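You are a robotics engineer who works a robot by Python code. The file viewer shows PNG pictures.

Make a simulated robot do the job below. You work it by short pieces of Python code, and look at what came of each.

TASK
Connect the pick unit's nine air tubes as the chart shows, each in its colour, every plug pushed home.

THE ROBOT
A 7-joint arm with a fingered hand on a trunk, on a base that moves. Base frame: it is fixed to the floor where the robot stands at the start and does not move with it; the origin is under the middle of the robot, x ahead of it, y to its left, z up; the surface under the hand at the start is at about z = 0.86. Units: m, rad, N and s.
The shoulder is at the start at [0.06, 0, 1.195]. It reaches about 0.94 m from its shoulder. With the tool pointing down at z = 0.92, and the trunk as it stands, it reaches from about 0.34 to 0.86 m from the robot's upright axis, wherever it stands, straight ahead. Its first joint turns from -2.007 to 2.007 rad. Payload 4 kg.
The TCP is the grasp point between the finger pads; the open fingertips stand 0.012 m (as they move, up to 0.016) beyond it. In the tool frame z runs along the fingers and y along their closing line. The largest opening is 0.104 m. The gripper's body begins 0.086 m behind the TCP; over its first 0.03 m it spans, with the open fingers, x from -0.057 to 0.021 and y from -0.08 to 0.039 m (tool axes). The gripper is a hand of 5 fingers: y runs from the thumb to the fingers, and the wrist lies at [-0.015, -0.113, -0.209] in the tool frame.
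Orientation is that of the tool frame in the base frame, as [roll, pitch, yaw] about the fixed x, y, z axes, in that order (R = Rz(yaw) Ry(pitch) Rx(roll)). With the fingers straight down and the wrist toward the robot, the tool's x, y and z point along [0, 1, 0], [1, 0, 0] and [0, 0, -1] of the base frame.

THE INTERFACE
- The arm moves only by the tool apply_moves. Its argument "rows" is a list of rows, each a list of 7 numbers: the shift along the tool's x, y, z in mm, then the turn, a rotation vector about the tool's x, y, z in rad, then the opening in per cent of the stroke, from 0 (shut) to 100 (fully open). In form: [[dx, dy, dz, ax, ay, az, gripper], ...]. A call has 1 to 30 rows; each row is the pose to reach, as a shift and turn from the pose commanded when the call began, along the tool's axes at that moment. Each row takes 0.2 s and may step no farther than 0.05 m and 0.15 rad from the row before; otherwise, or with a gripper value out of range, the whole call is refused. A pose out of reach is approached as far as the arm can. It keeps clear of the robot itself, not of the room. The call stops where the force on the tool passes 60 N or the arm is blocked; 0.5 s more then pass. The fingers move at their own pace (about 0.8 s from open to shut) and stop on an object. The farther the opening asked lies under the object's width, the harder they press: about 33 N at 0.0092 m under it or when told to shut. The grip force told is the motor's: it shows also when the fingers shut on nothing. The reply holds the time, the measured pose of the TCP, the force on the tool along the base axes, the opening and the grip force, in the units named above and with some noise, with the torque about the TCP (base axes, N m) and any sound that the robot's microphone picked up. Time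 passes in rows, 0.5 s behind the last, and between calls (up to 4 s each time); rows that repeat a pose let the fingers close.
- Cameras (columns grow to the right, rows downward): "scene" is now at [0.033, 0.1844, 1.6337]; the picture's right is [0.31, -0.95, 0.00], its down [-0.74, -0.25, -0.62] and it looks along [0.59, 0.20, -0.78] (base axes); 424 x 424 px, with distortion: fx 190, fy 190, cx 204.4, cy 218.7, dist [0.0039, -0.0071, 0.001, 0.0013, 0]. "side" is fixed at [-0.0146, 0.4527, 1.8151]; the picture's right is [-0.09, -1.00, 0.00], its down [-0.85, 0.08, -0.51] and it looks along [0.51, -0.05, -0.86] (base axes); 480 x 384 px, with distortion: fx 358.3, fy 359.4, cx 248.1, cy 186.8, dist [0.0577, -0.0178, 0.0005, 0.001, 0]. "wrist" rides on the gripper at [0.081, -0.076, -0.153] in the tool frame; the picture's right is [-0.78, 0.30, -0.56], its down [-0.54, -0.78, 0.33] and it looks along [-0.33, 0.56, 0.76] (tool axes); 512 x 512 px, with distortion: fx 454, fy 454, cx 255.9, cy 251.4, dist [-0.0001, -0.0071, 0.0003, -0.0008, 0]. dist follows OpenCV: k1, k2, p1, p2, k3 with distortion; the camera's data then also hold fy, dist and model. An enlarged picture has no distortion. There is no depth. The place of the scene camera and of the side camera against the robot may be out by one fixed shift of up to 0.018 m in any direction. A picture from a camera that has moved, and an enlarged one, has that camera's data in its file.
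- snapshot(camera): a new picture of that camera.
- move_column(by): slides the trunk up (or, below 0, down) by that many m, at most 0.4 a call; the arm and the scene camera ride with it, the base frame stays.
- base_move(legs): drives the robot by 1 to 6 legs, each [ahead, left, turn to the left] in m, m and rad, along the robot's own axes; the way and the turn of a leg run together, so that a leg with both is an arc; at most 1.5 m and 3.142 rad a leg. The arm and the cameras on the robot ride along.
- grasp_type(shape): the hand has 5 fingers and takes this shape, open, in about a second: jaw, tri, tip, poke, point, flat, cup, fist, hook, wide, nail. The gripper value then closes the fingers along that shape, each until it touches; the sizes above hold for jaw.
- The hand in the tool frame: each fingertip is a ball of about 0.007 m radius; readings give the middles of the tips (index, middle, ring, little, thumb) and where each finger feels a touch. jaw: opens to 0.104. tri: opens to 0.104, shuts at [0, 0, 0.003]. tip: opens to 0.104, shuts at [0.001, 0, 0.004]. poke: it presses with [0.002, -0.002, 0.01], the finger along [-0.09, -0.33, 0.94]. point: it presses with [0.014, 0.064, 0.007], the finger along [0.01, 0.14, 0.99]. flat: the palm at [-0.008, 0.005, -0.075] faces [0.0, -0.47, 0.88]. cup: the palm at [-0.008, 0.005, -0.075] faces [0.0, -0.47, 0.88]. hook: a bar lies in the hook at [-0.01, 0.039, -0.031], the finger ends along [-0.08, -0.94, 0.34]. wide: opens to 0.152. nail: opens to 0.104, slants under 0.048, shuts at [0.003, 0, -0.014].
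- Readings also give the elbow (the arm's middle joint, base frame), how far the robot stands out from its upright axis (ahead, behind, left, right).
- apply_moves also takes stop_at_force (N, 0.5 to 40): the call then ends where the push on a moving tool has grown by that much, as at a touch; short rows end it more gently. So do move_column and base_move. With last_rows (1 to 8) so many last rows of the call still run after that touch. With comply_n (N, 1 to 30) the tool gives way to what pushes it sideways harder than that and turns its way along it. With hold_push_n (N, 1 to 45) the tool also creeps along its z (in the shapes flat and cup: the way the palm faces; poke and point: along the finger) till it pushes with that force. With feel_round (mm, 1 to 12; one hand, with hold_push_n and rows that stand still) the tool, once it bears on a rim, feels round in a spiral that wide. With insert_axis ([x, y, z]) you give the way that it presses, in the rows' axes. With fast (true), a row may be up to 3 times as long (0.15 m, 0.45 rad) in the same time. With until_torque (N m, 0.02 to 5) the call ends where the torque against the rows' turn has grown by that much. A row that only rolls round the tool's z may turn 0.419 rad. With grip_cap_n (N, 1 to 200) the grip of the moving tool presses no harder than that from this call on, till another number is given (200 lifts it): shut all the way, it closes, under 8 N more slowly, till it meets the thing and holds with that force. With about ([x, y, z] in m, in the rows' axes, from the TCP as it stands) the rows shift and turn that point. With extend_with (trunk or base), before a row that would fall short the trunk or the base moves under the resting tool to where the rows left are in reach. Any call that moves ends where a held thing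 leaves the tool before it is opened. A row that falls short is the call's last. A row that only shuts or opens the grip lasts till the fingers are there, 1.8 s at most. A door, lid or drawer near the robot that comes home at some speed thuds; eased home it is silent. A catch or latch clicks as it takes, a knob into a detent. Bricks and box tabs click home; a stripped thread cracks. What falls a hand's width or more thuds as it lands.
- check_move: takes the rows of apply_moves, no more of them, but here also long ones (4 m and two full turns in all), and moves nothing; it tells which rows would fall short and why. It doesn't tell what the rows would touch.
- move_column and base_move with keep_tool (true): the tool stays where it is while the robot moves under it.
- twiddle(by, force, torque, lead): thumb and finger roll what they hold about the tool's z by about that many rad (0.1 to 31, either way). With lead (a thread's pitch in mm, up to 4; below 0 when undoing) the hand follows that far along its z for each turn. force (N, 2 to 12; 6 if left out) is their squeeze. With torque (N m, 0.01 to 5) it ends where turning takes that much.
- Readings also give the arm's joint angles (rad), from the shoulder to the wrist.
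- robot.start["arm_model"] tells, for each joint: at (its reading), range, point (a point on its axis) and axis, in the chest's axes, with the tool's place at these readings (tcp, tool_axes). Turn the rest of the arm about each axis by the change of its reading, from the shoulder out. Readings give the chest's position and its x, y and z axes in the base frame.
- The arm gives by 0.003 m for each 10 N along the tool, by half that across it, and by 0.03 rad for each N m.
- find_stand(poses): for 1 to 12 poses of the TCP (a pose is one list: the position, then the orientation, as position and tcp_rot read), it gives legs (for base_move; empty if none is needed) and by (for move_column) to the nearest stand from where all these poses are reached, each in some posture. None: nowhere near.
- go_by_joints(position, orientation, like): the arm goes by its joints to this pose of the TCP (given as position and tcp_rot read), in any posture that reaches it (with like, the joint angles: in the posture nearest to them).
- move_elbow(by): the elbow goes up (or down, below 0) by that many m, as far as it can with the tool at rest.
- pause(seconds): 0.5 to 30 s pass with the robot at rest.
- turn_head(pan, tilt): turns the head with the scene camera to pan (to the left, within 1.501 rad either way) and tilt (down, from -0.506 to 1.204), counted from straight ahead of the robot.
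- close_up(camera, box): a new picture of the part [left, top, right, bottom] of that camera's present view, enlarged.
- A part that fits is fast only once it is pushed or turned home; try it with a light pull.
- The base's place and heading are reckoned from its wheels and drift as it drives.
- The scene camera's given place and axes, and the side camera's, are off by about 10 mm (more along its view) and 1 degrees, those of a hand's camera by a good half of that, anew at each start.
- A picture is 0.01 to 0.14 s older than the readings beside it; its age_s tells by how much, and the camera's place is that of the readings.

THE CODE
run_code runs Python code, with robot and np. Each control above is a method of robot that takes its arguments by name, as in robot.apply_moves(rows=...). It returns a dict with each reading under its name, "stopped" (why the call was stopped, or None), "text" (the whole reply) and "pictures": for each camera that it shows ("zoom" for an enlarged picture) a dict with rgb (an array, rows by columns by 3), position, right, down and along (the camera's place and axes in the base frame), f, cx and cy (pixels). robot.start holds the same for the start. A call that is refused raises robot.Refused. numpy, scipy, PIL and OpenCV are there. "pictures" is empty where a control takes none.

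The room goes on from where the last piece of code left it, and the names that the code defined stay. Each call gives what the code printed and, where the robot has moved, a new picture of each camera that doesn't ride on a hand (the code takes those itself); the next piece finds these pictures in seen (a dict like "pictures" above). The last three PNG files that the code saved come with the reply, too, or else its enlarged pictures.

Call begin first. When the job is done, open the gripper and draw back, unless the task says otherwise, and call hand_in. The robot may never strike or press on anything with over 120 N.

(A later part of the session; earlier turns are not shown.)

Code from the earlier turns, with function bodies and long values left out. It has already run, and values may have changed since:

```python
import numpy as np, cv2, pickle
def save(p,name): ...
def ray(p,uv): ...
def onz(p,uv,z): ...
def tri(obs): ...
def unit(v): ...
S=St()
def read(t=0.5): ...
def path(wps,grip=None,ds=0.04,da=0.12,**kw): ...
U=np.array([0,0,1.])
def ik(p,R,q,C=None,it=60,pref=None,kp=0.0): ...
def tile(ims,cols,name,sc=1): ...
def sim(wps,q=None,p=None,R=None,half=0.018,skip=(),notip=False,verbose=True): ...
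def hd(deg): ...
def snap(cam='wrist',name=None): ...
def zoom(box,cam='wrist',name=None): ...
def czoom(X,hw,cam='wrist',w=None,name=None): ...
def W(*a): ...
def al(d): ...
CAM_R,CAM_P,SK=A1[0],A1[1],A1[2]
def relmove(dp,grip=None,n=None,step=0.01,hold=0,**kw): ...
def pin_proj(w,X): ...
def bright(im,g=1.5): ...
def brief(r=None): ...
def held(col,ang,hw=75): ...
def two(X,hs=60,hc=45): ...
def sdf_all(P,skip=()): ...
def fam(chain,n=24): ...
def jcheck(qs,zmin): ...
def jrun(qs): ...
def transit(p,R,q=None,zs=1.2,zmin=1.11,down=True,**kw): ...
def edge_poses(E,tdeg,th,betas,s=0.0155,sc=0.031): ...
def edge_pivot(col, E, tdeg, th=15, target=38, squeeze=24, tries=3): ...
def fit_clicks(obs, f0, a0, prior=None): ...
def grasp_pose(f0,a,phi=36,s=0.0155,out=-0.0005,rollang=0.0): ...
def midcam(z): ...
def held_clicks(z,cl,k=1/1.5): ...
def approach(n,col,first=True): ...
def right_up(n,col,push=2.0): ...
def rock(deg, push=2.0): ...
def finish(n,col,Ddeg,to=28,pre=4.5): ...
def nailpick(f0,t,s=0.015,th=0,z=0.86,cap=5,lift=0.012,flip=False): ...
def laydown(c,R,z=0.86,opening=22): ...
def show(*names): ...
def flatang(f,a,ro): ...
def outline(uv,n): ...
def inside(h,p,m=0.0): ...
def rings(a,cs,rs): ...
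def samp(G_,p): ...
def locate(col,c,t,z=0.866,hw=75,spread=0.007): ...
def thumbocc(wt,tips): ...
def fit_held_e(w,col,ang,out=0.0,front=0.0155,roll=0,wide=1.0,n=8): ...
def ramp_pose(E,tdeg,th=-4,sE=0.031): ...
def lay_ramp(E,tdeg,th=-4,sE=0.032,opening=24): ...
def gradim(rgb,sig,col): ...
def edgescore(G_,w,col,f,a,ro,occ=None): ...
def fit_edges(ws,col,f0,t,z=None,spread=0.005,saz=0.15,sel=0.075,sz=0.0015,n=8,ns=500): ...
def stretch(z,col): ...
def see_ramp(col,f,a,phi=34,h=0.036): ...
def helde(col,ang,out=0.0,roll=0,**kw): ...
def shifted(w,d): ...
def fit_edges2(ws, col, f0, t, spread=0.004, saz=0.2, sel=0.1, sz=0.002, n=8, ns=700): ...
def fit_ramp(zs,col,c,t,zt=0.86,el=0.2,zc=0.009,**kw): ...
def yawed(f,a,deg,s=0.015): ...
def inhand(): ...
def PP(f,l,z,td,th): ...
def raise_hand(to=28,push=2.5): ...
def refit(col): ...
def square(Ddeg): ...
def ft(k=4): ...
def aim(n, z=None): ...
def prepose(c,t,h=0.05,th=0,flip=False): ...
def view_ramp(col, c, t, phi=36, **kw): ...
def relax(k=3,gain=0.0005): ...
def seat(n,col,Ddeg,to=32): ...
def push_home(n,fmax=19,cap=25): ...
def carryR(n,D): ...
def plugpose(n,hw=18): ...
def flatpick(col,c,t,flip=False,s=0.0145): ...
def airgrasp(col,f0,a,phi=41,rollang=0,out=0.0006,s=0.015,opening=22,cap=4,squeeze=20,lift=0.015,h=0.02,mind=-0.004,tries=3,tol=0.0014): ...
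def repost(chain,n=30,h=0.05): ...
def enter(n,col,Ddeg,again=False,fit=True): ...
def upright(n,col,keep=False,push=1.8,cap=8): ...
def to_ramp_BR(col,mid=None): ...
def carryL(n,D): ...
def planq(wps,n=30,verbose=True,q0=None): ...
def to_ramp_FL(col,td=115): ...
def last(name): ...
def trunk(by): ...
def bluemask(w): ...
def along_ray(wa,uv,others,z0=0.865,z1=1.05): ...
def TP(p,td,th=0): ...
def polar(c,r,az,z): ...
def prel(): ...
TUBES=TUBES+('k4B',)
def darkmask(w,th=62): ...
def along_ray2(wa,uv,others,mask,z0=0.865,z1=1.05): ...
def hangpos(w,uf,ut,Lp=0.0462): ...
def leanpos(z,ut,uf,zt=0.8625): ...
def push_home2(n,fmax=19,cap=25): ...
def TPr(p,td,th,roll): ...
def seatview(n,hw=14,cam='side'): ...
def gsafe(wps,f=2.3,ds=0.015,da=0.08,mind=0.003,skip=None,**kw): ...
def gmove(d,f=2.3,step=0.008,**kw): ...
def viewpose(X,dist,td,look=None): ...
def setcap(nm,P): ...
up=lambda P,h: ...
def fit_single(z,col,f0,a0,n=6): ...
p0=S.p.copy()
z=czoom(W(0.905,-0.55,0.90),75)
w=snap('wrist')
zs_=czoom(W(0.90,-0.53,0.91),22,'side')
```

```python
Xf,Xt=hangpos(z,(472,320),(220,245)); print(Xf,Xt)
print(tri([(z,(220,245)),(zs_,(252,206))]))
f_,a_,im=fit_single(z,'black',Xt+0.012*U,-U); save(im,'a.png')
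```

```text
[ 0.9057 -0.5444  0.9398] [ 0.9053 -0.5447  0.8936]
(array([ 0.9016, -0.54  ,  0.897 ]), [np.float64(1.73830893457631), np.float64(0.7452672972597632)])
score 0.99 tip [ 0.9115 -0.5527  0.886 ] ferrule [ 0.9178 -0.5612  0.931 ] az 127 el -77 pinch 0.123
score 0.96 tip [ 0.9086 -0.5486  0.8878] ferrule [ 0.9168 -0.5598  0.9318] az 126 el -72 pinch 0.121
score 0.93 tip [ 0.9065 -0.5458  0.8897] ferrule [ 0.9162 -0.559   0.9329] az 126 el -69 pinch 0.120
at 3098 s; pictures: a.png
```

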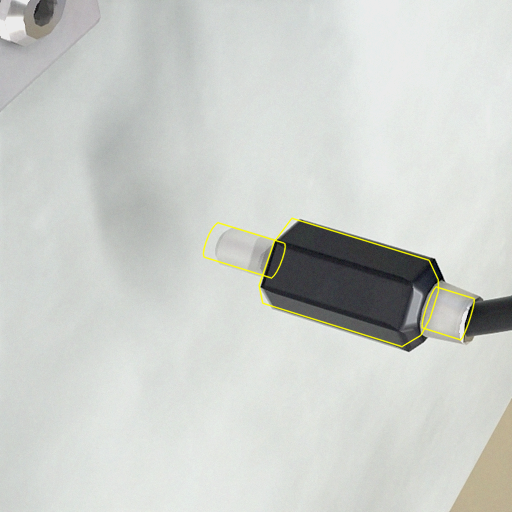

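```python
gmove(W(0.003,-0.006,-0.012),step=0.004); gmove(-0.024*U,step=0.003); brief()
z0=czoom(W(0.905,-0.535,0.88),60); p0=S.p.copy()
gsafe([(p0+W(-0.001,0.014,-0.008),S.R),(p0+W(-0.002,0.028,-0.018),S.R)],ds=0.004); brief(); read()
z=czoom(W(0.905,-0.53,0.878),60); tile([stretch(z0,'black'),stretch(z,'black')],2,'a.png')
```

```text
t 3102.8 p [ 0.906  -0.4613  0.9519] F [-1.3  1.1 -0.3] w 0.0 gf 6.6 tips [7.9, 4.6, 4.7, 0.3, -8.1, 4.0] 
t 3105.2 p [ 0.9038 -0.4331  0.9349] F [-0.1  0.6 -0.9] w 0.0 gf 6.9 tips [7.9, 4.6, 4.7, 0.3, -8.1, 4.0]
at 3106 s; pictures: scene, side, a.png
```

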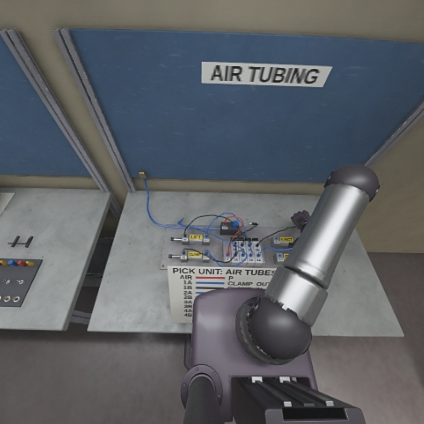

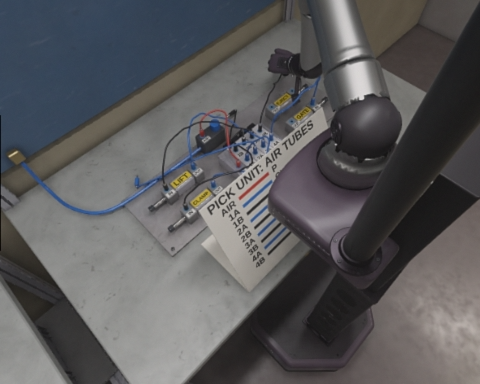

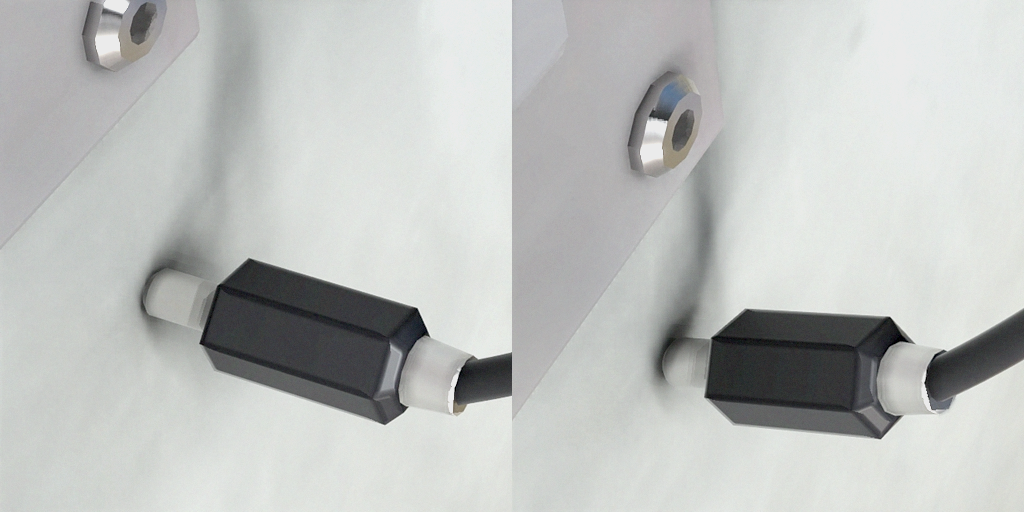

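```python
leanpos(z0,(155,291),(462,385),zt=0.861); print('corner',onz(z0,(199,32),0.867))
T,X=leanpos(z,(165,363),(428,381),zt=0.8615); print('corner',onz(z,(210,130),0.867))
```

```text
tip [ 0.9074 -0.5505  0.861 ] ferrule [ 0.9057 -0.5478  0.907 ] az -58 el -86 dist pinch 0.1180
corner [ 0.9167 -0.513   0.867 ]
tip [ 0.906  -0.552   0.8615] ferrule [ 0.9023 -0.5328  0.9032] az -79 el -65 dist pinch 0.1047
corner [ 0.9148 -0.516   0.867 ]
at 3106 s; pictures: none, as the robot has not moved
```

```python
p0=S.p.copy()
gsafe([TP(p0+W(0,0.008,-0.002),-62,38),TP(p0+W(0,0.016,-0.005),-62,30)],ds=0.004,da=0.03); brief(); read()
z=czoom(W(0.905,-0.525,0.875),60); im=stretch(z,'black').copy()
for Xx in (W(0.902,-0.5065,0.874),W(0.9148,-0.5118,0.868)): u,v=pin_proj(z,Xx[None])[0]; cv2.circle(im,(int(u),int(v)),4,(255,0,0),1)
save(im,'a.png')
```

```text
t 3108.3 p [ 0.9031 -0.4187  0.9304] F [-0.4 -0.3 -0.6] w 0.0 gf 6.5 tips [7.9, 4.6, 4.7, 0.3, -8.1, 4.0]
at 3109 s; pictures: scene, side, a.png
```

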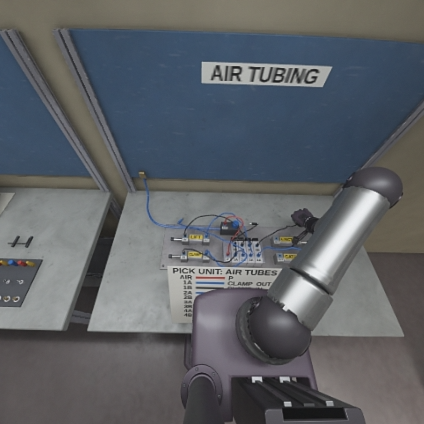

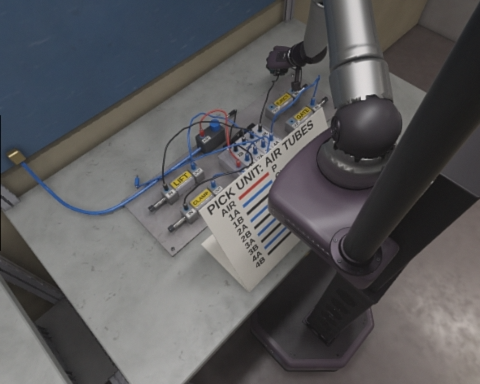

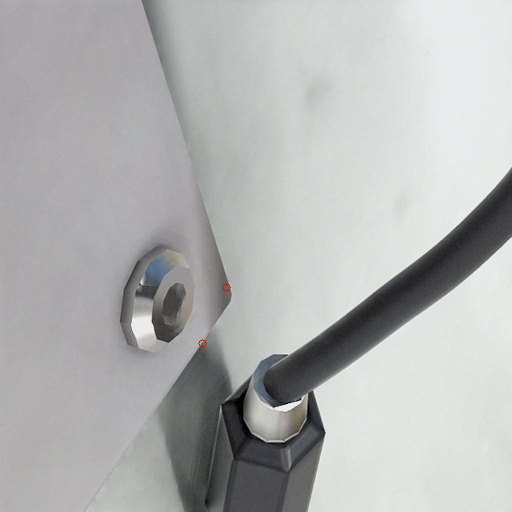

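```python
for zz in (0.868,0.874,0.88,0.886): 
    X=onz(z,(277,382),zz); print(X,np.linalg.norm(X-S.p))
print('corner',onz(z,(232,297),0.867))
zs_=czoom(W(0.90,-0.525,0.875),12,'side'); zc=czoom(W(0.90,-0.525,0.875),10,'scene')
tile([bright(zs_,1.4),bright(zc,1.4),bright(snap('wrist')['rgb'],1.2)],3,'a.png')
```

```text
[ 0.9185 -0.5326  0.868 ] 0.1308819725967494
[ 0.9124 -0.5243  0.874 ] 0.1201045651788172
[ 0.9064 -0.5159  0.88  ] 0.10957432459831574
[ 0.9003 -0.5075  0.886 ] 0.09936985888069473
corner [ 0.9162 -0.5151  0.867 ]
at 3109 s; pictures: a.png
```

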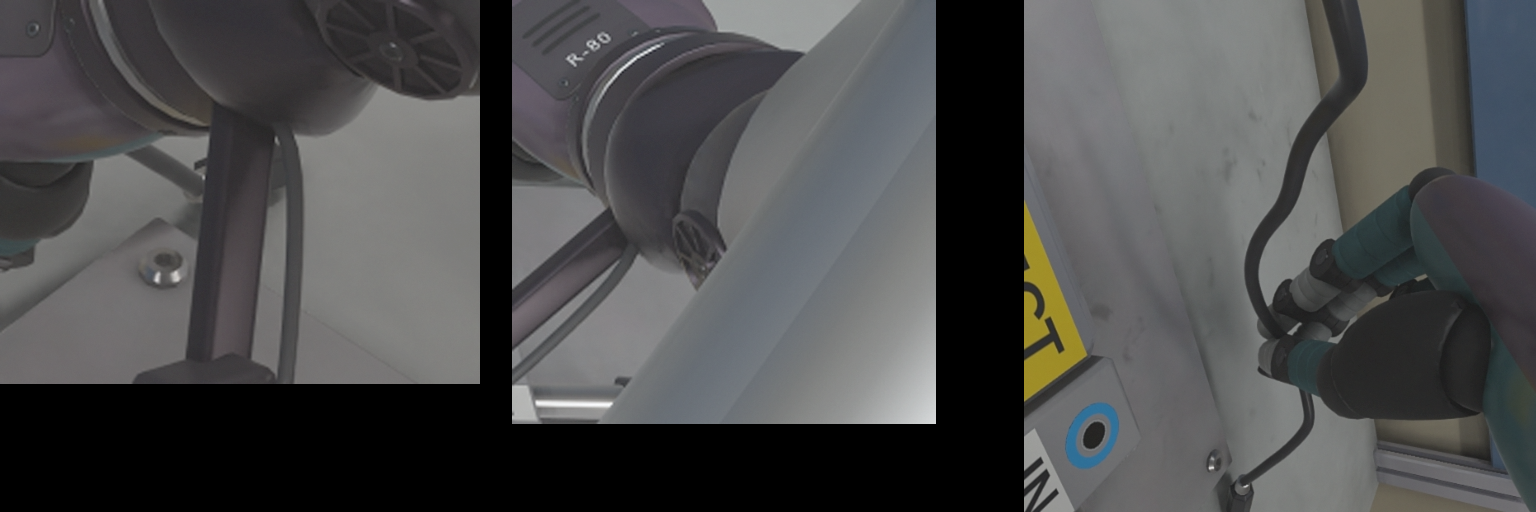

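```python
for nm in ['view_ramp','see_ramp','fit_ramp','airgrasp','lay_ramp','leanpos','gsafe','gmove','safe','TP','PP']:
    try:
        last(nm)
    except Exception as e:
        print(nm,'ERR',e)
print(brief(read()) if False else '')
```

```text
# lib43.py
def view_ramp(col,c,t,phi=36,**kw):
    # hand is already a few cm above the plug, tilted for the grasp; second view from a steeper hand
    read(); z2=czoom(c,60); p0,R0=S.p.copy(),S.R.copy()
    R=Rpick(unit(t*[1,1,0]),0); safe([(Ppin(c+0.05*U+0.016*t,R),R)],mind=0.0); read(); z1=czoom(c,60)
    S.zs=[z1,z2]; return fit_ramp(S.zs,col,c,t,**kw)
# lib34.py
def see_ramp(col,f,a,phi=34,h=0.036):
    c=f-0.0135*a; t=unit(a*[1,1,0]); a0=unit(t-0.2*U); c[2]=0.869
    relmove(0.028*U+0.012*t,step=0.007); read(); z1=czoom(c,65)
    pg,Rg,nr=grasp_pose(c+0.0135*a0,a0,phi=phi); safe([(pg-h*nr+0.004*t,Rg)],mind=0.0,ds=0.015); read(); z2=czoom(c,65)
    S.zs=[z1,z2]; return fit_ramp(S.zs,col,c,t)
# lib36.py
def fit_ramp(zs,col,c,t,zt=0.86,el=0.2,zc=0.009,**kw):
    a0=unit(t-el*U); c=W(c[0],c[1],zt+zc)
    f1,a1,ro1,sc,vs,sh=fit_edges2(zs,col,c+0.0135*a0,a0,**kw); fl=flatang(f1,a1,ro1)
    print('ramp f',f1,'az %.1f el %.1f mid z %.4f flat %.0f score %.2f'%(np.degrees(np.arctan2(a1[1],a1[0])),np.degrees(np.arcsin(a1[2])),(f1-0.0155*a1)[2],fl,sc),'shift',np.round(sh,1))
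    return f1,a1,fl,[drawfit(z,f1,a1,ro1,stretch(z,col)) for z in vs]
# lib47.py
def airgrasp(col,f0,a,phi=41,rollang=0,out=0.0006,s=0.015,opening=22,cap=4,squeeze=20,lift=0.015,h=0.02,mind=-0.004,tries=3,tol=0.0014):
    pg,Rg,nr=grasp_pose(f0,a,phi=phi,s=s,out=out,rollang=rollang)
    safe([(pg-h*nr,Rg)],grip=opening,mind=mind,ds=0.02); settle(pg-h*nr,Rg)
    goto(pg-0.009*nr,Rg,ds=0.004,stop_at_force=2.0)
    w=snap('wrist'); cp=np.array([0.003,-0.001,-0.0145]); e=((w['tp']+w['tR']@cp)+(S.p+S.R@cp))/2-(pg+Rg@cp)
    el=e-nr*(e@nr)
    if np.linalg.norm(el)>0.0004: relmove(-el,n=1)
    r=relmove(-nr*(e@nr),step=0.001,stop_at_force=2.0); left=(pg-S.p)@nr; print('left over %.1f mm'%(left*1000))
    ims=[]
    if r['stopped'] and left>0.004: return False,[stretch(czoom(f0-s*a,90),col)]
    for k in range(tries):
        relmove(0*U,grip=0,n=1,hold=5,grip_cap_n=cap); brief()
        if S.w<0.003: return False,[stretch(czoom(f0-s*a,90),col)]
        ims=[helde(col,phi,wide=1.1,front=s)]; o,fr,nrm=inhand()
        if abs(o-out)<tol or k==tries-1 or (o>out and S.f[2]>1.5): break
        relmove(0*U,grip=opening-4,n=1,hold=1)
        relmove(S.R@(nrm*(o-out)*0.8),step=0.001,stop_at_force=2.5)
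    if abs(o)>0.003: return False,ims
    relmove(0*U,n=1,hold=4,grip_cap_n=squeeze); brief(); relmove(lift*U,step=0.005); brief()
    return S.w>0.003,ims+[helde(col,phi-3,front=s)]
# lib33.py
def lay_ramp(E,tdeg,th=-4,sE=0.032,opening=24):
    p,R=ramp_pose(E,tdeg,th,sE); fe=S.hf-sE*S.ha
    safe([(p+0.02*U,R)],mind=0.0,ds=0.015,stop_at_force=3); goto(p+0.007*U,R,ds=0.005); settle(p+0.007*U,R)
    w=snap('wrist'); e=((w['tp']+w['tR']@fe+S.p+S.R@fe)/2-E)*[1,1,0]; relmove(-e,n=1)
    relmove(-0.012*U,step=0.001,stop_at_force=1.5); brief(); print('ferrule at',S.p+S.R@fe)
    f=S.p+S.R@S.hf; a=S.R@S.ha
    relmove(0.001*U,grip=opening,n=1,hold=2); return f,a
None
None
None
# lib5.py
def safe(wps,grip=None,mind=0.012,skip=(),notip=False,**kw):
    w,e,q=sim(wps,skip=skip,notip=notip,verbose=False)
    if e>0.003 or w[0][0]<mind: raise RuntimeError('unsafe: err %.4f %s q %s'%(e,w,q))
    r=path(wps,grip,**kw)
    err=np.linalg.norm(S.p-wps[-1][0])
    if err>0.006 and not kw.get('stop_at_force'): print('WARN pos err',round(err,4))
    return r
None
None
at 3109 s; pictures: none, as the robot has not moved
```

```python
import inspect,glob,re
def src(nm):
    for f in sorted(glob.glob('lib*.py'),key=lambda s:-int(re.findall(r'\d+',s)[0])):
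        t=open(f).read()
        m=re.search(r'^def %s\(.*?(?=^\S|\Z)'%nm,t[0:],re.S|re.M) if False else None
        i=t.find('def %s('%nm)
        if i>=0:
            lines=t[i:].split('\n'); out=[lines[0]]
            for l in lines[1:]:
                if l and not l.startswith(' '): break
                out.append(l)
            print('#',f); print('\n'.join(out)); return
    print(nm,'not in libs')
for nm in ['leanpos','gsafe','gmove','TP','TPr','PP','hangpos','czoom','onz','save','tile','relmove','goto','path','grasp_pose','inspose','enter','upright','push_home2','release','seatview','raise_hand','relax','refit','prel','plugpose']:
    src(nm)
read(); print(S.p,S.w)
```

```text
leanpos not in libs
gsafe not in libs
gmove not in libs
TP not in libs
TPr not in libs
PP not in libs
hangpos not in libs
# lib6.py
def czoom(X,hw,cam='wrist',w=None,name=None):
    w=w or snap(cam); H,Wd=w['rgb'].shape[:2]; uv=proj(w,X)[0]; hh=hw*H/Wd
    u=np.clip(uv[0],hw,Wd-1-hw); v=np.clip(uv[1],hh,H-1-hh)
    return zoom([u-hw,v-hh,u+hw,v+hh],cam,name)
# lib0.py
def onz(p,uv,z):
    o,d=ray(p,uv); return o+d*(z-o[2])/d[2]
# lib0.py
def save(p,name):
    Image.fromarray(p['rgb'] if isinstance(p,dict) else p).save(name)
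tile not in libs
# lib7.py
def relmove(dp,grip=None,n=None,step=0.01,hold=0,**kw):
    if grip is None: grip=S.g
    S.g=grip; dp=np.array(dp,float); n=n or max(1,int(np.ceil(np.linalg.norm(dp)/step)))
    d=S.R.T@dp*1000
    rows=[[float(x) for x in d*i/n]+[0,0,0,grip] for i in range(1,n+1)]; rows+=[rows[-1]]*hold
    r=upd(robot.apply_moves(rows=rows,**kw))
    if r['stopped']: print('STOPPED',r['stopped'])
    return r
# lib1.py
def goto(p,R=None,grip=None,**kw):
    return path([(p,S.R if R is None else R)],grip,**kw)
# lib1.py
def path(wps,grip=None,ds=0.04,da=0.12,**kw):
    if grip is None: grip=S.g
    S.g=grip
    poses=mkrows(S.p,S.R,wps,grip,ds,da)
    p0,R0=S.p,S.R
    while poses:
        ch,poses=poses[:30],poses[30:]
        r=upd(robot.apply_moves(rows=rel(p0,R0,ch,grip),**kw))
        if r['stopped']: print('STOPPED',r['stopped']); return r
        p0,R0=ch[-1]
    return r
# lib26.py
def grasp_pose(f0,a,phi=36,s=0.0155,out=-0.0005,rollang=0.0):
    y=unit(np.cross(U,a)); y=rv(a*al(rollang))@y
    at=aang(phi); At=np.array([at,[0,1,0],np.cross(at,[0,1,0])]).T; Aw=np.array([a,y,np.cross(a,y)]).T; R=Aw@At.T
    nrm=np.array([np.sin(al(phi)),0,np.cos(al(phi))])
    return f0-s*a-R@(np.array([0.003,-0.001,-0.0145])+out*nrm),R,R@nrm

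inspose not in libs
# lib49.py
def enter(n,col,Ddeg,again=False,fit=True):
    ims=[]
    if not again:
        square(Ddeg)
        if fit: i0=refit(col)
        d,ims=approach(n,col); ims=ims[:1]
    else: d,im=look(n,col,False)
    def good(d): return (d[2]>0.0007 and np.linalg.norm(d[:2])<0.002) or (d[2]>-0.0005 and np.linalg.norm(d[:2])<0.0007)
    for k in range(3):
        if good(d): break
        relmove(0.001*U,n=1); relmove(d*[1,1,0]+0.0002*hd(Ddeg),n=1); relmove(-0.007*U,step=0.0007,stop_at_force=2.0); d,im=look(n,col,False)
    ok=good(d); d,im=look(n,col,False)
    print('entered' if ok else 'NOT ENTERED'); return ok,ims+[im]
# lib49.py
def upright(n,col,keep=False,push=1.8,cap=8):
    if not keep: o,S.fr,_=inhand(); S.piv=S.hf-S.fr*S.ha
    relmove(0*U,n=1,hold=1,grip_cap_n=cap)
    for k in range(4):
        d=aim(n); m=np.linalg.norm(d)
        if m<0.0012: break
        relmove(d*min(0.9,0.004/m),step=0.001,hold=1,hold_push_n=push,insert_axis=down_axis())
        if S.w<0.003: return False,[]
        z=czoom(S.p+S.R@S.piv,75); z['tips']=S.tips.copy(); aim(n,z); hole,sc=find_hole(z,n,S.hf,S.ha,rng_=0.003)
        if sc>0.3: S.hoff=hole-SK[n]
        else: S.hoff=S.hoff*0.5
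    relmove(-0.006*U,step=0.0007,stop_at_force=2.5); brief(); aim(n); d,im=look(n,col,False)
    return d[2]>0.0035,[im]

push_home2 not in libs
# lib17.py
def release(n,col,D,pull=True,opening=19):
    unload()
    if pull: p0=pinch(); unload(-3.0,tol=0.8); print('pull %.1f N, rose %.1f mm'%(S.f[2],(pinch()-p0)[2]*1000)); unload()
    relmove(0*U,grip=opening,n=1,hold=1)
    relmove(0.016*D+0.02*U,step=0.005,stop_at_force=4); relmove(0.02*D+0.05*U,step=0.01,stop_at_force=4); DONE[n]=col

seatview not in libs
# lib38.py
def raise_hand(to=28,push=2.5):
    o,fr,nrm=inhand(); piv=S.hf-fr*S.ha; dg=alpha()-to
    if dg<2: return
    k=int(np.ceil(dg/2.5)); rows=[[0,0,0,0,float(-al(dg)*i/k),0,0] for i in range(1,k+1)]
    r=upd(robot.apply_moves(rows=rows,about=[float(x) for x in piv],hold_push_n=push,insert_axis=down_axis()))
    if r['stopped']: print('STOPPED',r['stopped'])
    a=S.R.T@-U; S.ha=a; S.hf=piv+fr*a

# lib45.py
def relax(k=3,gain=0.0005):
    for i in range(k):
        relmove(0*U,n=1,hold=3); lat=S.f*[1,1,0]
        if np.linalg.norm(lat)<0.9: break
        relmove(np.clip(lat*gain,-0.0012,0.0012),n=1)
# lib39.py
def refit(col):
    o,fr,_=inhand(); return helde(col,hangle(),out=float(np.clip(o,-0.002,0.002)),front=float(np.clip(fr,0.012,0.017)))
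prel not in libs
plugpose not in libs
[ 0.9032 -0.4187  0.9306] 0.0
at 3109 s; pictures: scene, side
```

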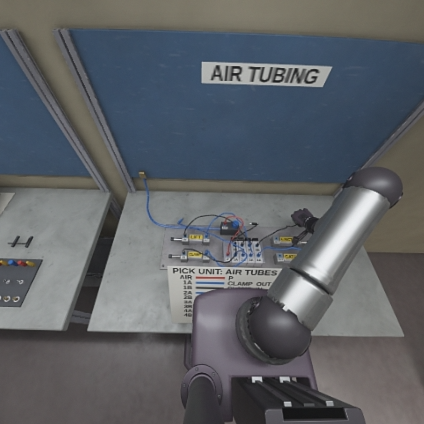

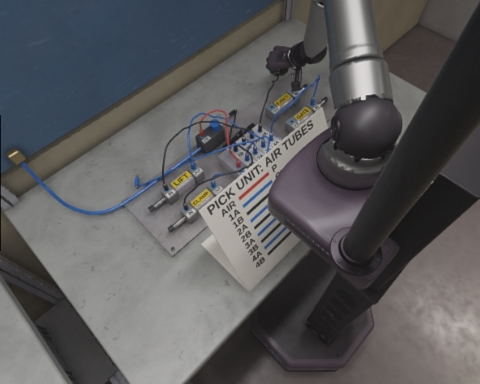

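```python
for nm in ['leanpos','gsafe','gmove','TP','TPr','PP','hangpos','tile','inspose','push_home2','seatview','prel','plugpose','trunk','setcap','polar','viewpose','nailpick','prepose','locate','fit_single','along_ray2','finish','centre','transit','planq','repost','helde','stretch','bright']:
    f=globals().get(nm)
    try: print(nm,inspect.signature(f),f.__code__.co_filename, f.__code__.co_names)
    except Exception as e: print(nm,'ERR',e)
w=snap('wrist'); save(w,'w.png'); print(S.p,S.w,S.g,S.f)
```

```text
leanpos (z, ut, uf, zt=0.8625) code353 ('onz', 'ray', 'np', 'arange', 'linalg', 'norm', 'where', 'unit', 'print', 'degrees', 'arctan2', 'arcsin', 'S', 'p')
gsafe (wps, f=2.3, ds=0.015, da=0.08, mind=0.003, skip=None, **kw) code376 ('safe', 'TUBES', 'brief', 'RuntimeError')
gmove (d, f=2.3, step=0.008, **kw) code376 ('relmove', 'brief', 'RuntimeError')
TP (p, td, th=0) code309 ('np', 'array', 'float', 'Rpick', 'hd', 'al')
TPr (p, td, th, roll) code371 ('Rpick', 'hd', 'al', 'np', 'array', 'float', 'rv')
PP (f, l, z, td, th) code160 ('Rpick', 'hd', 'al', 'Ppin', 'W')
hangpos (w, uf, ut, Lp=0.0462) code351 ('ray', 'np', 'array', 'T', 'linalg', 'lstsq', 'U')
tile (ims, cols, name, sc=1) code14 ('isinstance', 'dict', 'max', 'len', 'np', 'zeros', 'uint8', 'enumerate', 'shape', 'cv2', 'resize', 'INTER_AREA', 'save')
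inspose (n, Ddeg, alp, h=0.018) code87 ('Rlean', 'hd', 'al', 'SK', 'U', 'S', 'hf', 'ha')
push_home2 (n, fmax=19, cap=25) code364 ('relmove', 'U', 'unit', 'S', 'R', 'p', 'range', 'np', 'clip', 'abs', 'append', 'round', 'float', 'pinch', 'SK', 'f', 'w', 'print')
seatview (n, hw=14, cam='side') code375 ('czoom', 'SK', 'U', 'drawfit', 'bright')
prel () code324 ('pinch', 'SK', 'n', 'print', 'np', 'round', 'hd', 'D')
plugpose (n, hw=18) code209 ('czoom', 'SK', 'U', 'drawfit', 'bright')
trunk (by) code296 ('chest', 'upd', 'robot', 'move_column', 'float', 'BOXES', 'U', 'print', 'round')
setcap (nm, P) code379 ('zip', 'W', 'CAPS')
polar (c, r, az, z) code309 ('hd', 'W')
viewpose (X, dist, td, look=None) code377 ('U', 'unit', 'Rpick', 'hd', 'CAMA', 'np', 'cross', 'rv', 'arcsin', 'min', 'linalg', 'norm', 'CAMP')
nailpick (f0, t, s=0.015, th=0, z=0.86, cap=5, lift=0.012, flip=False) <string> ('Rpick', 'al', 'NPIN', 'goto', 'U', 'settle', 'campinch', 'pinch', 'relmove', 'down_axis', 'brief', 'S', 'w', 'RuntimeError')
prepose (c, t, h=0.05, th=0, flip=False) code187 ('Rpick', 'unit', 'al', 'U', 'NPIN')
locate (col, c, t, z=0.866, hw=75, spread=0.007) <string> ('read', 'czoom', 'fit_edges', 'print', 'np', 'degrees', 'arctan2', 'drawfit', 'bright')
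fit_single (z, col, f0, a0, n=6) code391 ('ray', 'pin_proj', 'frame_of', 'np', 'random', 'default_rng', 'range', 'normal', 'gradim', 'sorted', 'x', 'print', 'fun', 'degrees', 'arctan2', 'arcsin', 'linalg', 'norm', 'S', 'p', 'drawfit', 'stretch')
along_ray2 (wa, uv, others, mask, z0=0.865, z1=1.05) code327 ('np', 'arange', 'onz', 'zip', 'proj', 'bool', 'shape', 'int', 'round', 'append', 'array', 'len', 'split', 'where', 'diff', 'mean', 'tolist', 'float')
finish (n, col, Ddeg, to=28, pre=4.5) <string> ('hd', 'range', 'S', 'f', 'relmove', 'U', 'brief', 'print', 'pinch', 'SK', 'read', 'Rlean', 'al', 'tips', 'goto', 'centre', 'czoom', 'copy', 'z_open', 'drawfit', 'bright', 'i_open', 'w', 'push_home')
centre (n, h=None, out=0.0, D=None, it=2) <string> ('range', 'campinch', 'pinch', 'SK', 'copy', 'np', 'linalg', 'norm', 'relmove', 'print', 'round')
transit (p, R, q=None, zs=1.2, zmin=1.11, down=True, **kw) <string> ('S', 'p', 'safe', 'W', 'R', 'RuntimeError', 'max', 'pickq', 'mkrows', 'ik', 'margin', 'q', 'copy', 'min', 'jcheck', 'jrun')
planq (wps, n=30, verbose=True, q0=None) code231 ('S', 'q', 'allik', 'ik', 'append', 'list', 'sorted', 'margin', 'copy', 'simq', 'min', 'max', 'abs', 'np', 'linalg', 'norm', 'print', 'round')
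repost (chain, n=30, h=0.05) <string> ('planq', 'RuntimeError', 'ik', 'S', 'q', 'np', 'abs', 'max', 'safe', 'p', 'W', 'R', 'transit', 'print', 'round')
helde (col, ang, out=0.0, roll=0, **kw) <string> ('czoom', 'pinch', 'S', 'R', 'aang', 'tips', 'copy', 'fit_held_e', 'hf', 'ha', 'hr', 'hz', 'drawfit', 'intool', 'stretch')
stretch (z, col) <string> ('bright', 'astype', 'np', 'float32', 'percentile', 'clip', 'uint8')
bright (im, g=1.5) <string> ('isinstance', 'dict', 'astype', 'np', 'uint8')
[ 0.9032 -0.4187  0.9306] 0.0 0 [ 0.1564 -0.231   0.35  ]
at 3109 s; pictures: w.png
```

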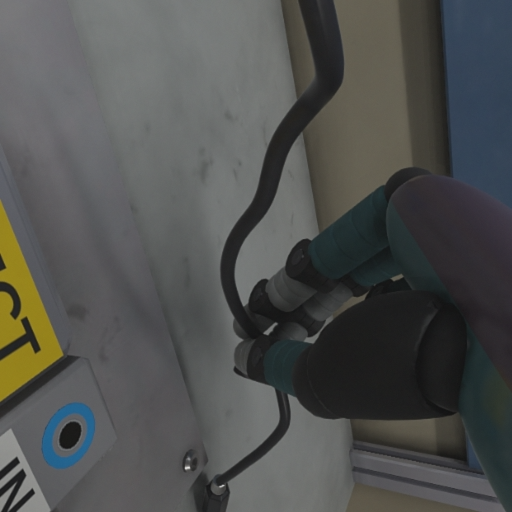

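```python
gmove(W(-0.003,0.007,-0.007) if False else (-0.003*hd(0)+0.007*hd(90)-0.007*U),step=0.003)
w=snap('wrist'); z=zoom([140,400,300,511],'wrist'); 
z2=czoom(W(0.91,-0.53,0.87),30,'scene')
tile([bright(w),bright(z)],2,'a.png'); save(bright(z2),'b.png'); print(S.p)
```

```text
[ 0.9011 -0.4095  0.9218]
at 3111 s; pictures: scene, side, a.png, b.png
```

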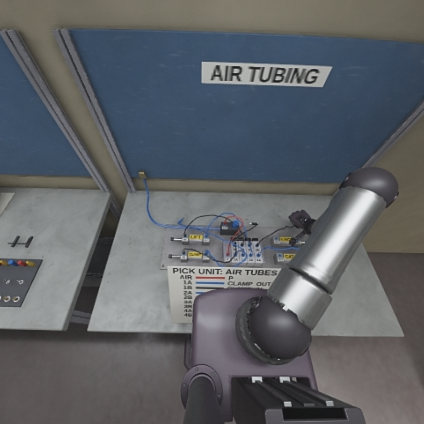

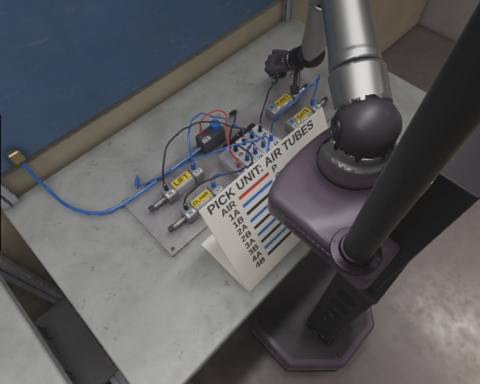

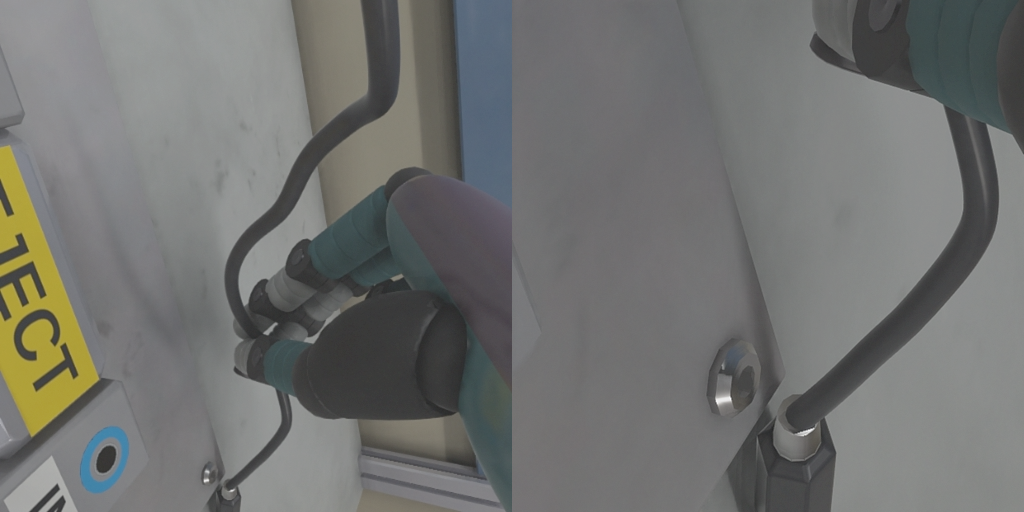

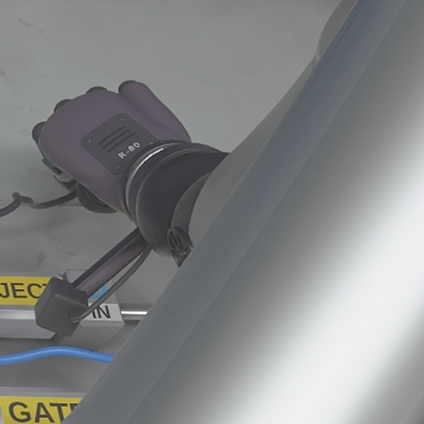

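```python
def FL(p): return np.round([p@hd(0),p@hd(90),p[2]],4)
print('corner',FL(onz(z,(273,375),0.868)), onz(z,(273,375),0.868))
for h in (0.865,0.872,0.88,0.89): print(h,onz(z,(285,412),h))
print(hd(0),W(1,0,0))
print(z['position'])
```

```text
corner [ 0.9138 -0.5117  0.868 ] [ 0.9138 -0.5117  0.868 ]
0.865 [ 0.9172 -0.5251  0.865 ]
0.872 [ 0.9098 -0.5149  0.872 ]
0.88 [ 0.9013 -0.5031  0.88  ]
0.89 [ 0.8907 -0.4884  0.89  ]
[1. 0. 0.] [1. 0. 0.]
[ 0.7646 -0.3133  1.0093]
at 3111 s; pictures: none, as the robot has not moved
```

```python
gmove(W(-0.002,0.0,0.018),step=0.005); w1=snap('wrist'); za=zoom([140,400,300,511],'wrist')
gmove(W(-0.008,0.008,0.0),step=0.004); w2=snap('wrist'); zb=zoom([140,400,300,511],'wrist')
tile([bright(za),bright(zb)],2,'a.png'); print(S.p)
```

```text
[ 0.8921 -0.4021  0.9413]
at 3113 s; pictures: scene, side, a.png
```

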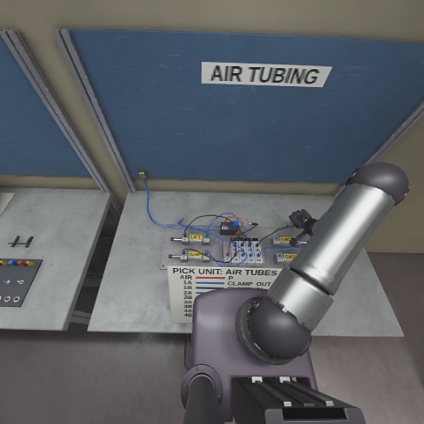

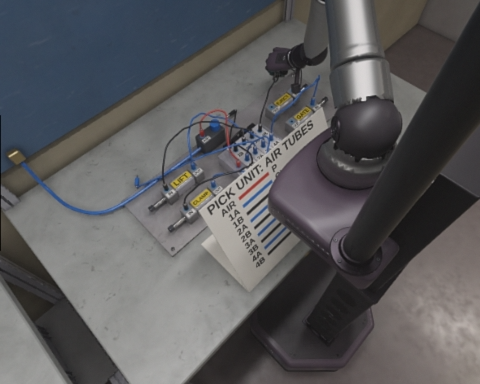

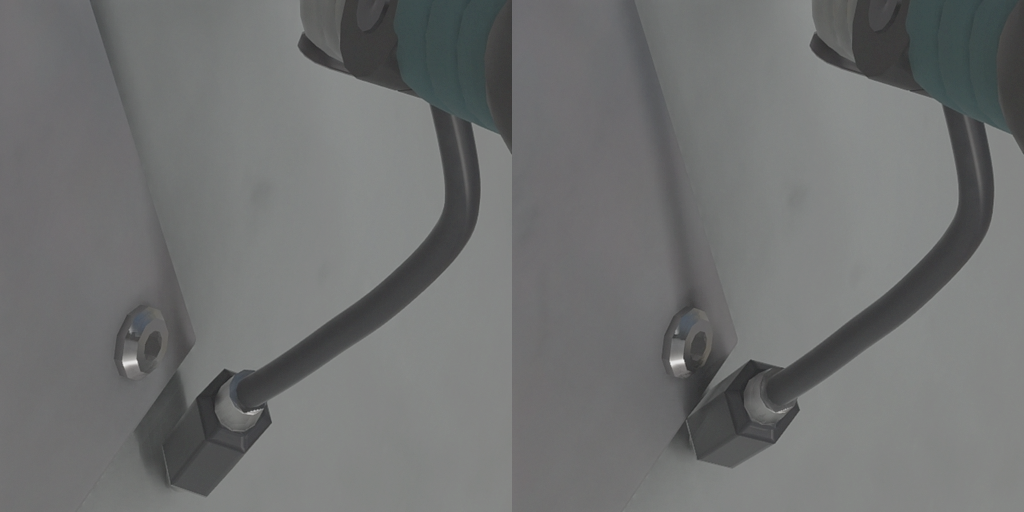

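```python
print('corner',onz(zb,(225,342),0.868))
# geometry: ferrule end at uv (262,388); hex front centre at (207,443); ferrule->front 0.0325, front->tip 0.0137
o,d1=ray(zb,(260,390)); _,d2=ray(zb,(207,441))
for s1 in np.arange(0.26,0.30,0.002):
    P1=o+d1*s1
    b=d2@(o-P1); c_=(o-P1)@(o-P1)-0.0325**2; disc=b*b-c_
    if disc<0: continue
    s2=-b+np.sqrt(disc); P2=o+d2*s2; a=unit(P2-P1); T=P1+a*0.0462
    print(round(s1,3),P1,T,'az %.0f el %.0f'%(np.degrees(np.arctan2(a[1],a[0])),np.degrees(np.arcsin(a[2]))))
```

```text
corner [ 0.9142 -0.5121  0.868 ]
0.26 [ 0.8874 -0.4864  0.899 ] [ 0.8952 -0.5208  0.8692] az -77 el -40
0.262 [ 0.8885 -0.4878  0.898 ] [ 0.8961 -0.5222  0.8682] az -77 el -40
0.264 [ 0.8895 -0.4892  0.897 ] [ 0.897  -0.5236  0.8671] az -78 el -40
0.266 [ 0.8905 -0.4906  0.896 ] [ 0.8979 -0.525   0.8661] az -78 el -40
0.268 [ 0.8916 -0.492   0.895 ] [ 0.8989 -0.5264  0.8651] az -78 el -40
0.27 [ 0.8926 -0.4934  0.894 ] [ 0.8998 -0.5278  0.8641] az -78 el -40
0.272 [ 0.8936 -0.4948  0.8931] [ 0.9007 -0.5292  0.863 ] az -78 el -41
0.274 [ 0.8946 -0.4962  0.8921] [ 0.9016 -0.5306  0.862 ] az -79 el -41
0.276 [ 0.8957 -0.4976  0.8911] [ 0.9025 -0.532   0.861 ] az -79 el -41
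0.278 [ 0.8967 -0.499   0.8901] [ 0.9034 -0.5334  0.8599] az -79 el -41
0.28 [ 0.8977 -0.5004  0.8891] [ 0.9043 -0.5348  0.8589] az -79 el -41
0.282 [ 0.8987 -0.5018  0.8881] [ 0.9052 -0.5361  0.8579] az -79 el -41
0.284 [ 0.8998 -0.5032  0.8871] [ 0.9061 -0.5375  0.8569] az -80 el -41
0.286 [ 0.9008 -0.5046  0.8861] [ 0.907  -0.5389  0.8558] az -80 el -41
0.288 [ 0.9018 -0.506   0.8851] [ 0.9079 -0.5403  0.8548] az -80 el -41
0.29 [ 0.9028 -0.5074  0.8841] [ 0.9088 -0.5417  0.8538] az -80 el -41
0.292 [ 0.9039 -0.5088  0.8831] [ 0.9097 -0.5431  0.8528] az -80 el -41
0.294 [ 0.9049 -0.5102  0.8821] [ 0.9106 -0.5445  0.8517] az -81 el -41
0.296 [ 0.9059 -0.5116  0.8811] [ 0.9115 -0.5459  0.8507] az -81 el -41
0.298 [ 0.907  -0.513   0.8801] [ 0.9124 -0.5473  0.8497] az -81 el -41
at 3113 s; pictures: none, as the robot has not moved
```

```python
a0=unit(W(np.cos(al(-78))*np.cos(al(41)),np.sin(al(-78))*np.cos(al(41)),-np.sin(al(41))))
r=fit_single(zb,'black',W(0.8936,-0.4948,0.8931)+0.0325*a0,a0); print([type(x) for x in r])
a0=unit(W(np.cos(al(-85))*np.cos(al(30)),np.sin(al(-85))*np.cos(al(30)),-np.sin(al(30))))
o,d=ray(za,(186,470)); r2=fit_single(za,'black',o+d*0.305,a0)
tile([r[-1],r2[-1]],2,'a.png'); print(r[:2],r2[:2])
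```

```text
score 0.62 tip [ 0.9166 -0.5484  0.8476] ferrule [ 0.9091 -0.516   0.8797] az -77 el -44 pinch 0.131
score 0.56 tip [ 0.9087 -0.5385  0.8516] ferrule [ 0.9047 -0.5078  0.8859] az -82 el -48 pinch 0.120
score 0.47 tip [ 0.9151 -0.5472  0.8447] ferrule [ 0.9108 -0.5171  0.8795] az -82 el -49 pinch 0.132
[<class 'numpy.ndarray'>, <class 'numpy.ndarray'>, <class 'numpy.ndarray'>]
score 0.73 tip [ 0.904  -0.5392  0.8614] ferrule [ 0.8999 -0.5042  0.8913] az -83 el -40 pinch 0.114
score 0.72 tip [ 0.908  -0.5463  0.8565] ferrule [ 0.905  -0.5111  0.8863] az -85 el -40 pinch 0.123
score 0.63 tip [ 0.9089 -0.5522  0.8527] ferrule [ 0.9105 -0.5166  0.8822] az -93 el -40 pinch 0.130
(array([ 0.9147, -0.54  ,  0.8559]), array([ 0.1629, -0.7016, -0.6937])) (array([ 0.903 , -0.5301,  0.8692]), array([ 0.089 , -0.7572, -0.6471]))
at 3113 s; pictures: a.png
```

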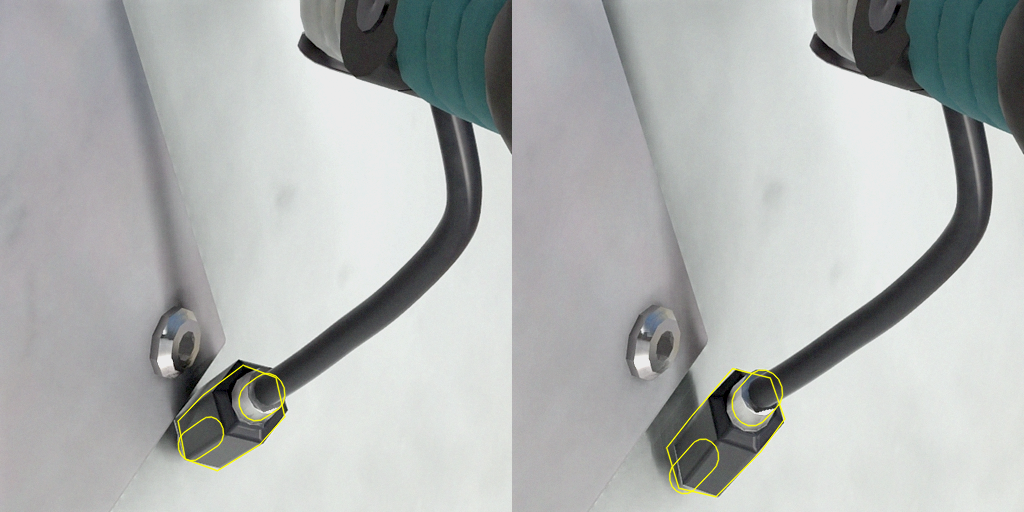

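```python
gmove(W(0.002,-0.014,-0.010),step=0.003); za=zoom([140,400,300,511],'wrist'); print(S.p)
save(stretch(za,'black'),'a.png')
```

```text
[ 0.8925 -0.417   0.9309]
at 3115 s; pictures: scene, side, a.png
```

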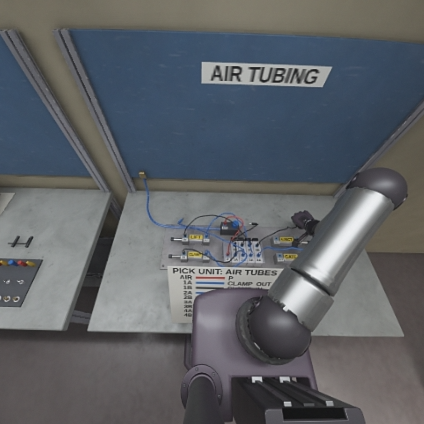

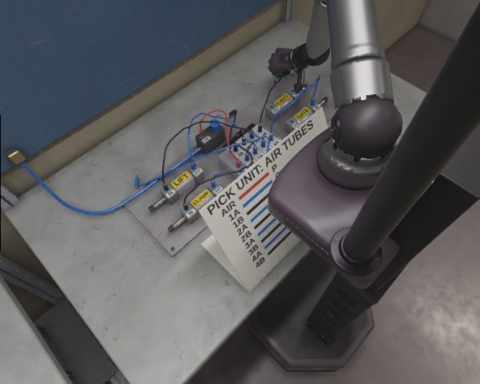

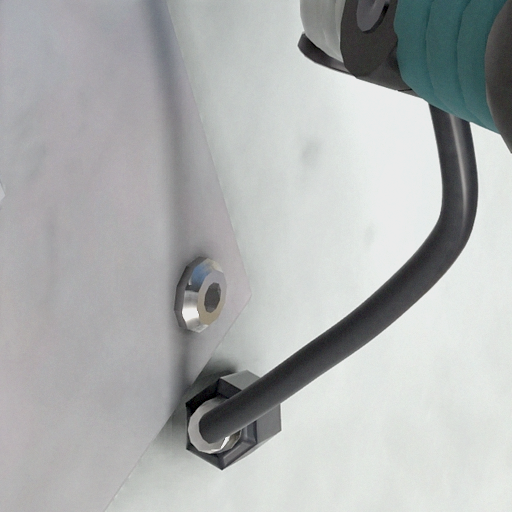

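```python
def leanscan(z,uf,ufront,zt=0.8625):
    o,d1=ray(z,uf); _,d2=ray(z,ufront); best=[]
    for s1 in np.arange(0.15,0.40,0.0005):
        P1=o+d1*s1; b=d2@(o-P1); c_=(o-P1)@(o-P1)-0.0325**2; disc=b*b-c_
        if disc<0: continue
        s2=-b+np.sqrt(disc); P2=o+d2*s2; a=unit(P2-P1); T=P1+a*0.0462; best.append((abs(T[2]-zt),P1,T,a))
    _,P1,T,a=min(best,key=lambda x:x[0]); print('ferrule',P1,'tip',T,'az %.0f el %.0f'%(np.degrees(np.arctan2(a[1],a[0])),np.degrees(np.arcsin(a[2])))); return P1,T,a
print('corner',onz(za,(251,297),0.868))
P1,T,a=leanscan(za,(212,426),(247,412))
r=fit_single(za,'black',P1+0.0325*a,a); save(r[-1],'a.png')
```

```text
corner [ 0.9151 -0.5131  0.868 ]
ferrule [ 0.8857 -0.509   0.8794] tip [ 0.9144 -0.5411  0.8626] az -48 el -21
score 0.44 tip [ 0.9076 -0.5314  0.8694] ferrule [ 0.8781 -0.499   0.8838] az -48 el -18 pinch 0.096
score 0.42 tip [ 0.9099 -0.5428  0.8587] ferrule [ 0.8863 -0.5074  0.8765] az -56 el -23 pinch 0.106
score 0.42 tip [ 0.91   -0.5346  0.8669] ferrule [ 0.8801 -0.5024  0.8812] az -47 el -18 pinch 0.100
at 3115 s; pictures: a.png
```

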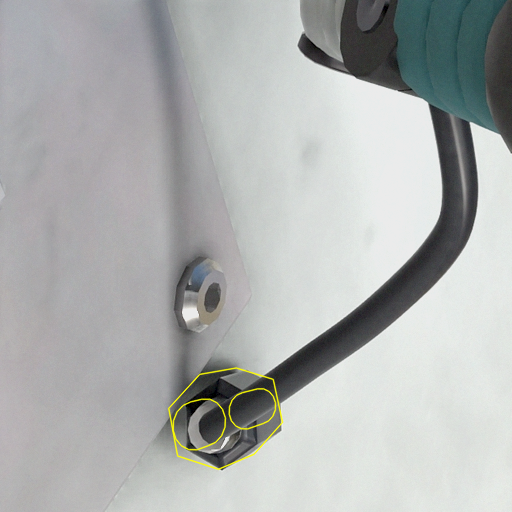

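```python
print({k:np.round(v,4).tolist() for k,v in SK.items()})
top=SK['4B']+0.033*U
print(np.linalg.norm(S.p-top), np.linalg.norm(W(0.90,-0.46,0.965)-top))
z2=czoom(W(0.84,-0.28,0.93),45,'scene'); z3=czoom(W(0.84,-0.28,0.93),50,'side')
tile([bright(z2),bright(z3)],2,'a.png')
for F in (0.875,0.885,0.895,0.905):
    for az in (-100,-85,-70,-55,-45):
        a=unit(hd(az)-0.2*U); f0=W(F,-0.509,0.873)+0.0325*a
        pg,Rg,nr=grasp_pose(f0,a,phi=41,s=0.015,out=0.0006,rollang=-5)
        q,e=ik(pg,Rg,S.q)[:2] if False else (None,None)
        try:
            w_,e,q=sim([(pg+0.08*U,Rg),(pg,Rg)],skip=TUBES,verbose=False); print(F,az,round(e,4),w_[:2])
        except Exception as ex: print(ex)
```

```text
{'AIR': [0.8845, -0.0395, 0.9344], 'P': [0.7325, -0.0475, 0.9142], '1A': [0.7323, -0.0835, 0.914], '2A': [0.732, -0.1195, 0.914], '3A': [0.7318, -0.1555, 0.9139], '4A': [0.7315, -0.1915, 0.9138], '1B': [0.7823, -0.0838, 0.914], '2B': [0.7821, -0.1198, 0.914], '3B': [0.7818, -0.1558, 0.9139], '4B': [0.7816, -0.1919, 0.9139], 'LIFT_IN': [0.8268, 0.1557, 0.9138], 'LIFT_OUT': [0.8261, 0.0518, 0.9137], 'CLAMP_IN': [0.7369, 0.1562, 0.9138], 'CLAMP_OUT': [0.7362, 0.0524, 0.9136], 'EJECT_IN': [0.8232, -0.3979, 0.9139], 'EJECT_OUT': [0.8237, -0.2941, 0.9137], 'GATE_IN': [0.7334, -0.3973, 0.9139], 'GATE_OUT': [0.7339, -0.2936, 0.9137]}
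0.2514731484631308 0.29366975702934456
0.875 -100 0.0 [(-0.0011, 'table', 'tip'), (0.0029, 'plate', 'thumb')]
0.875 -85 0.0 [(0.0017, 'table', 'tip'), (0.0022, 'plate', 'idx')]
0.875 -70 0.0 [(-0.0253, 'plugGATE_IN', 'cam'), (-0.0226, 'GATE_IN', 'cam')]
0.875 -55 0.0 [(-0.0281, 'plate', 'cam'), (-0.0201, 'table', 'cam')]
0.875 -45 0.0 [(-0.0389, 'table', 'cam'), (-0.0095, 'rodE', 'idx')]
0.885 -100 0.0 [(-0.0011, 'table', 'tip'), (0.0028, 'plate', 'thumb')]
0.885 -85 0.0 [(0.0017, 'table', 'tip'), (0.0024, 'plate', 'idx')]
0.885 -70 0.0 [(-0.0227, 'GATE_IN', 'cam'), (-0.0174, 'plugGATE_IN', 'cam')]
0.885 -55 0.0 [(-0.0291, 'plate', 'cam'), (-0.0211, 'table', 'cam')]
0.885 -45 0.0 [(-0.0394, 'table', 'cam'), (-0.0049, 'carriage', 'upper')]
0.895 -100 0.0 [(-0.0011, 'table', 'tip'), (0.0028, 'plate', 'thumb')]
0.895 -85 0.0 [(0.0017, 'table', 'tip'), (0.0041, 'plate', 'idx')]
0.895 -70 0.0 [(-0.0152, 'GATE_IN', 'cam'), (-0.0086, 'plugGATE_IN', 'cam')]
0.895 -55 0.0 [(-0.0301, 'plate', 'cam'), (-0.0221, 'table', 'cam')]
0.895 -45 0.0 [(-0.0399, 'table', 'cam'), (-0.0102, 'carriage', 'upper')]
0.905 -100 0.0 [(-0.0011, 'table', 'tip'), (0.0027, 'plate', 'thumb')]
0.905 -85 0.0 [(0.0018, 'table', 'tip'), (0.0077, 'plate', 'tip')]
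0.905 -70 0.0 [(-0.0063, 'GATE_IN', 'cam'), (-0.0013, 'EJECT_IN', 'cam')]
0.905 -55 0.0 [(-0.031, 'plate', 'cam'), (-0.023, 'table', 'cam')]
0.905 -45 0.0001 [(-0.0404, 'table', 'cam'), (-0.0166, 'carriage', 'upper')]
at 3115 s; pictures: a.png
```

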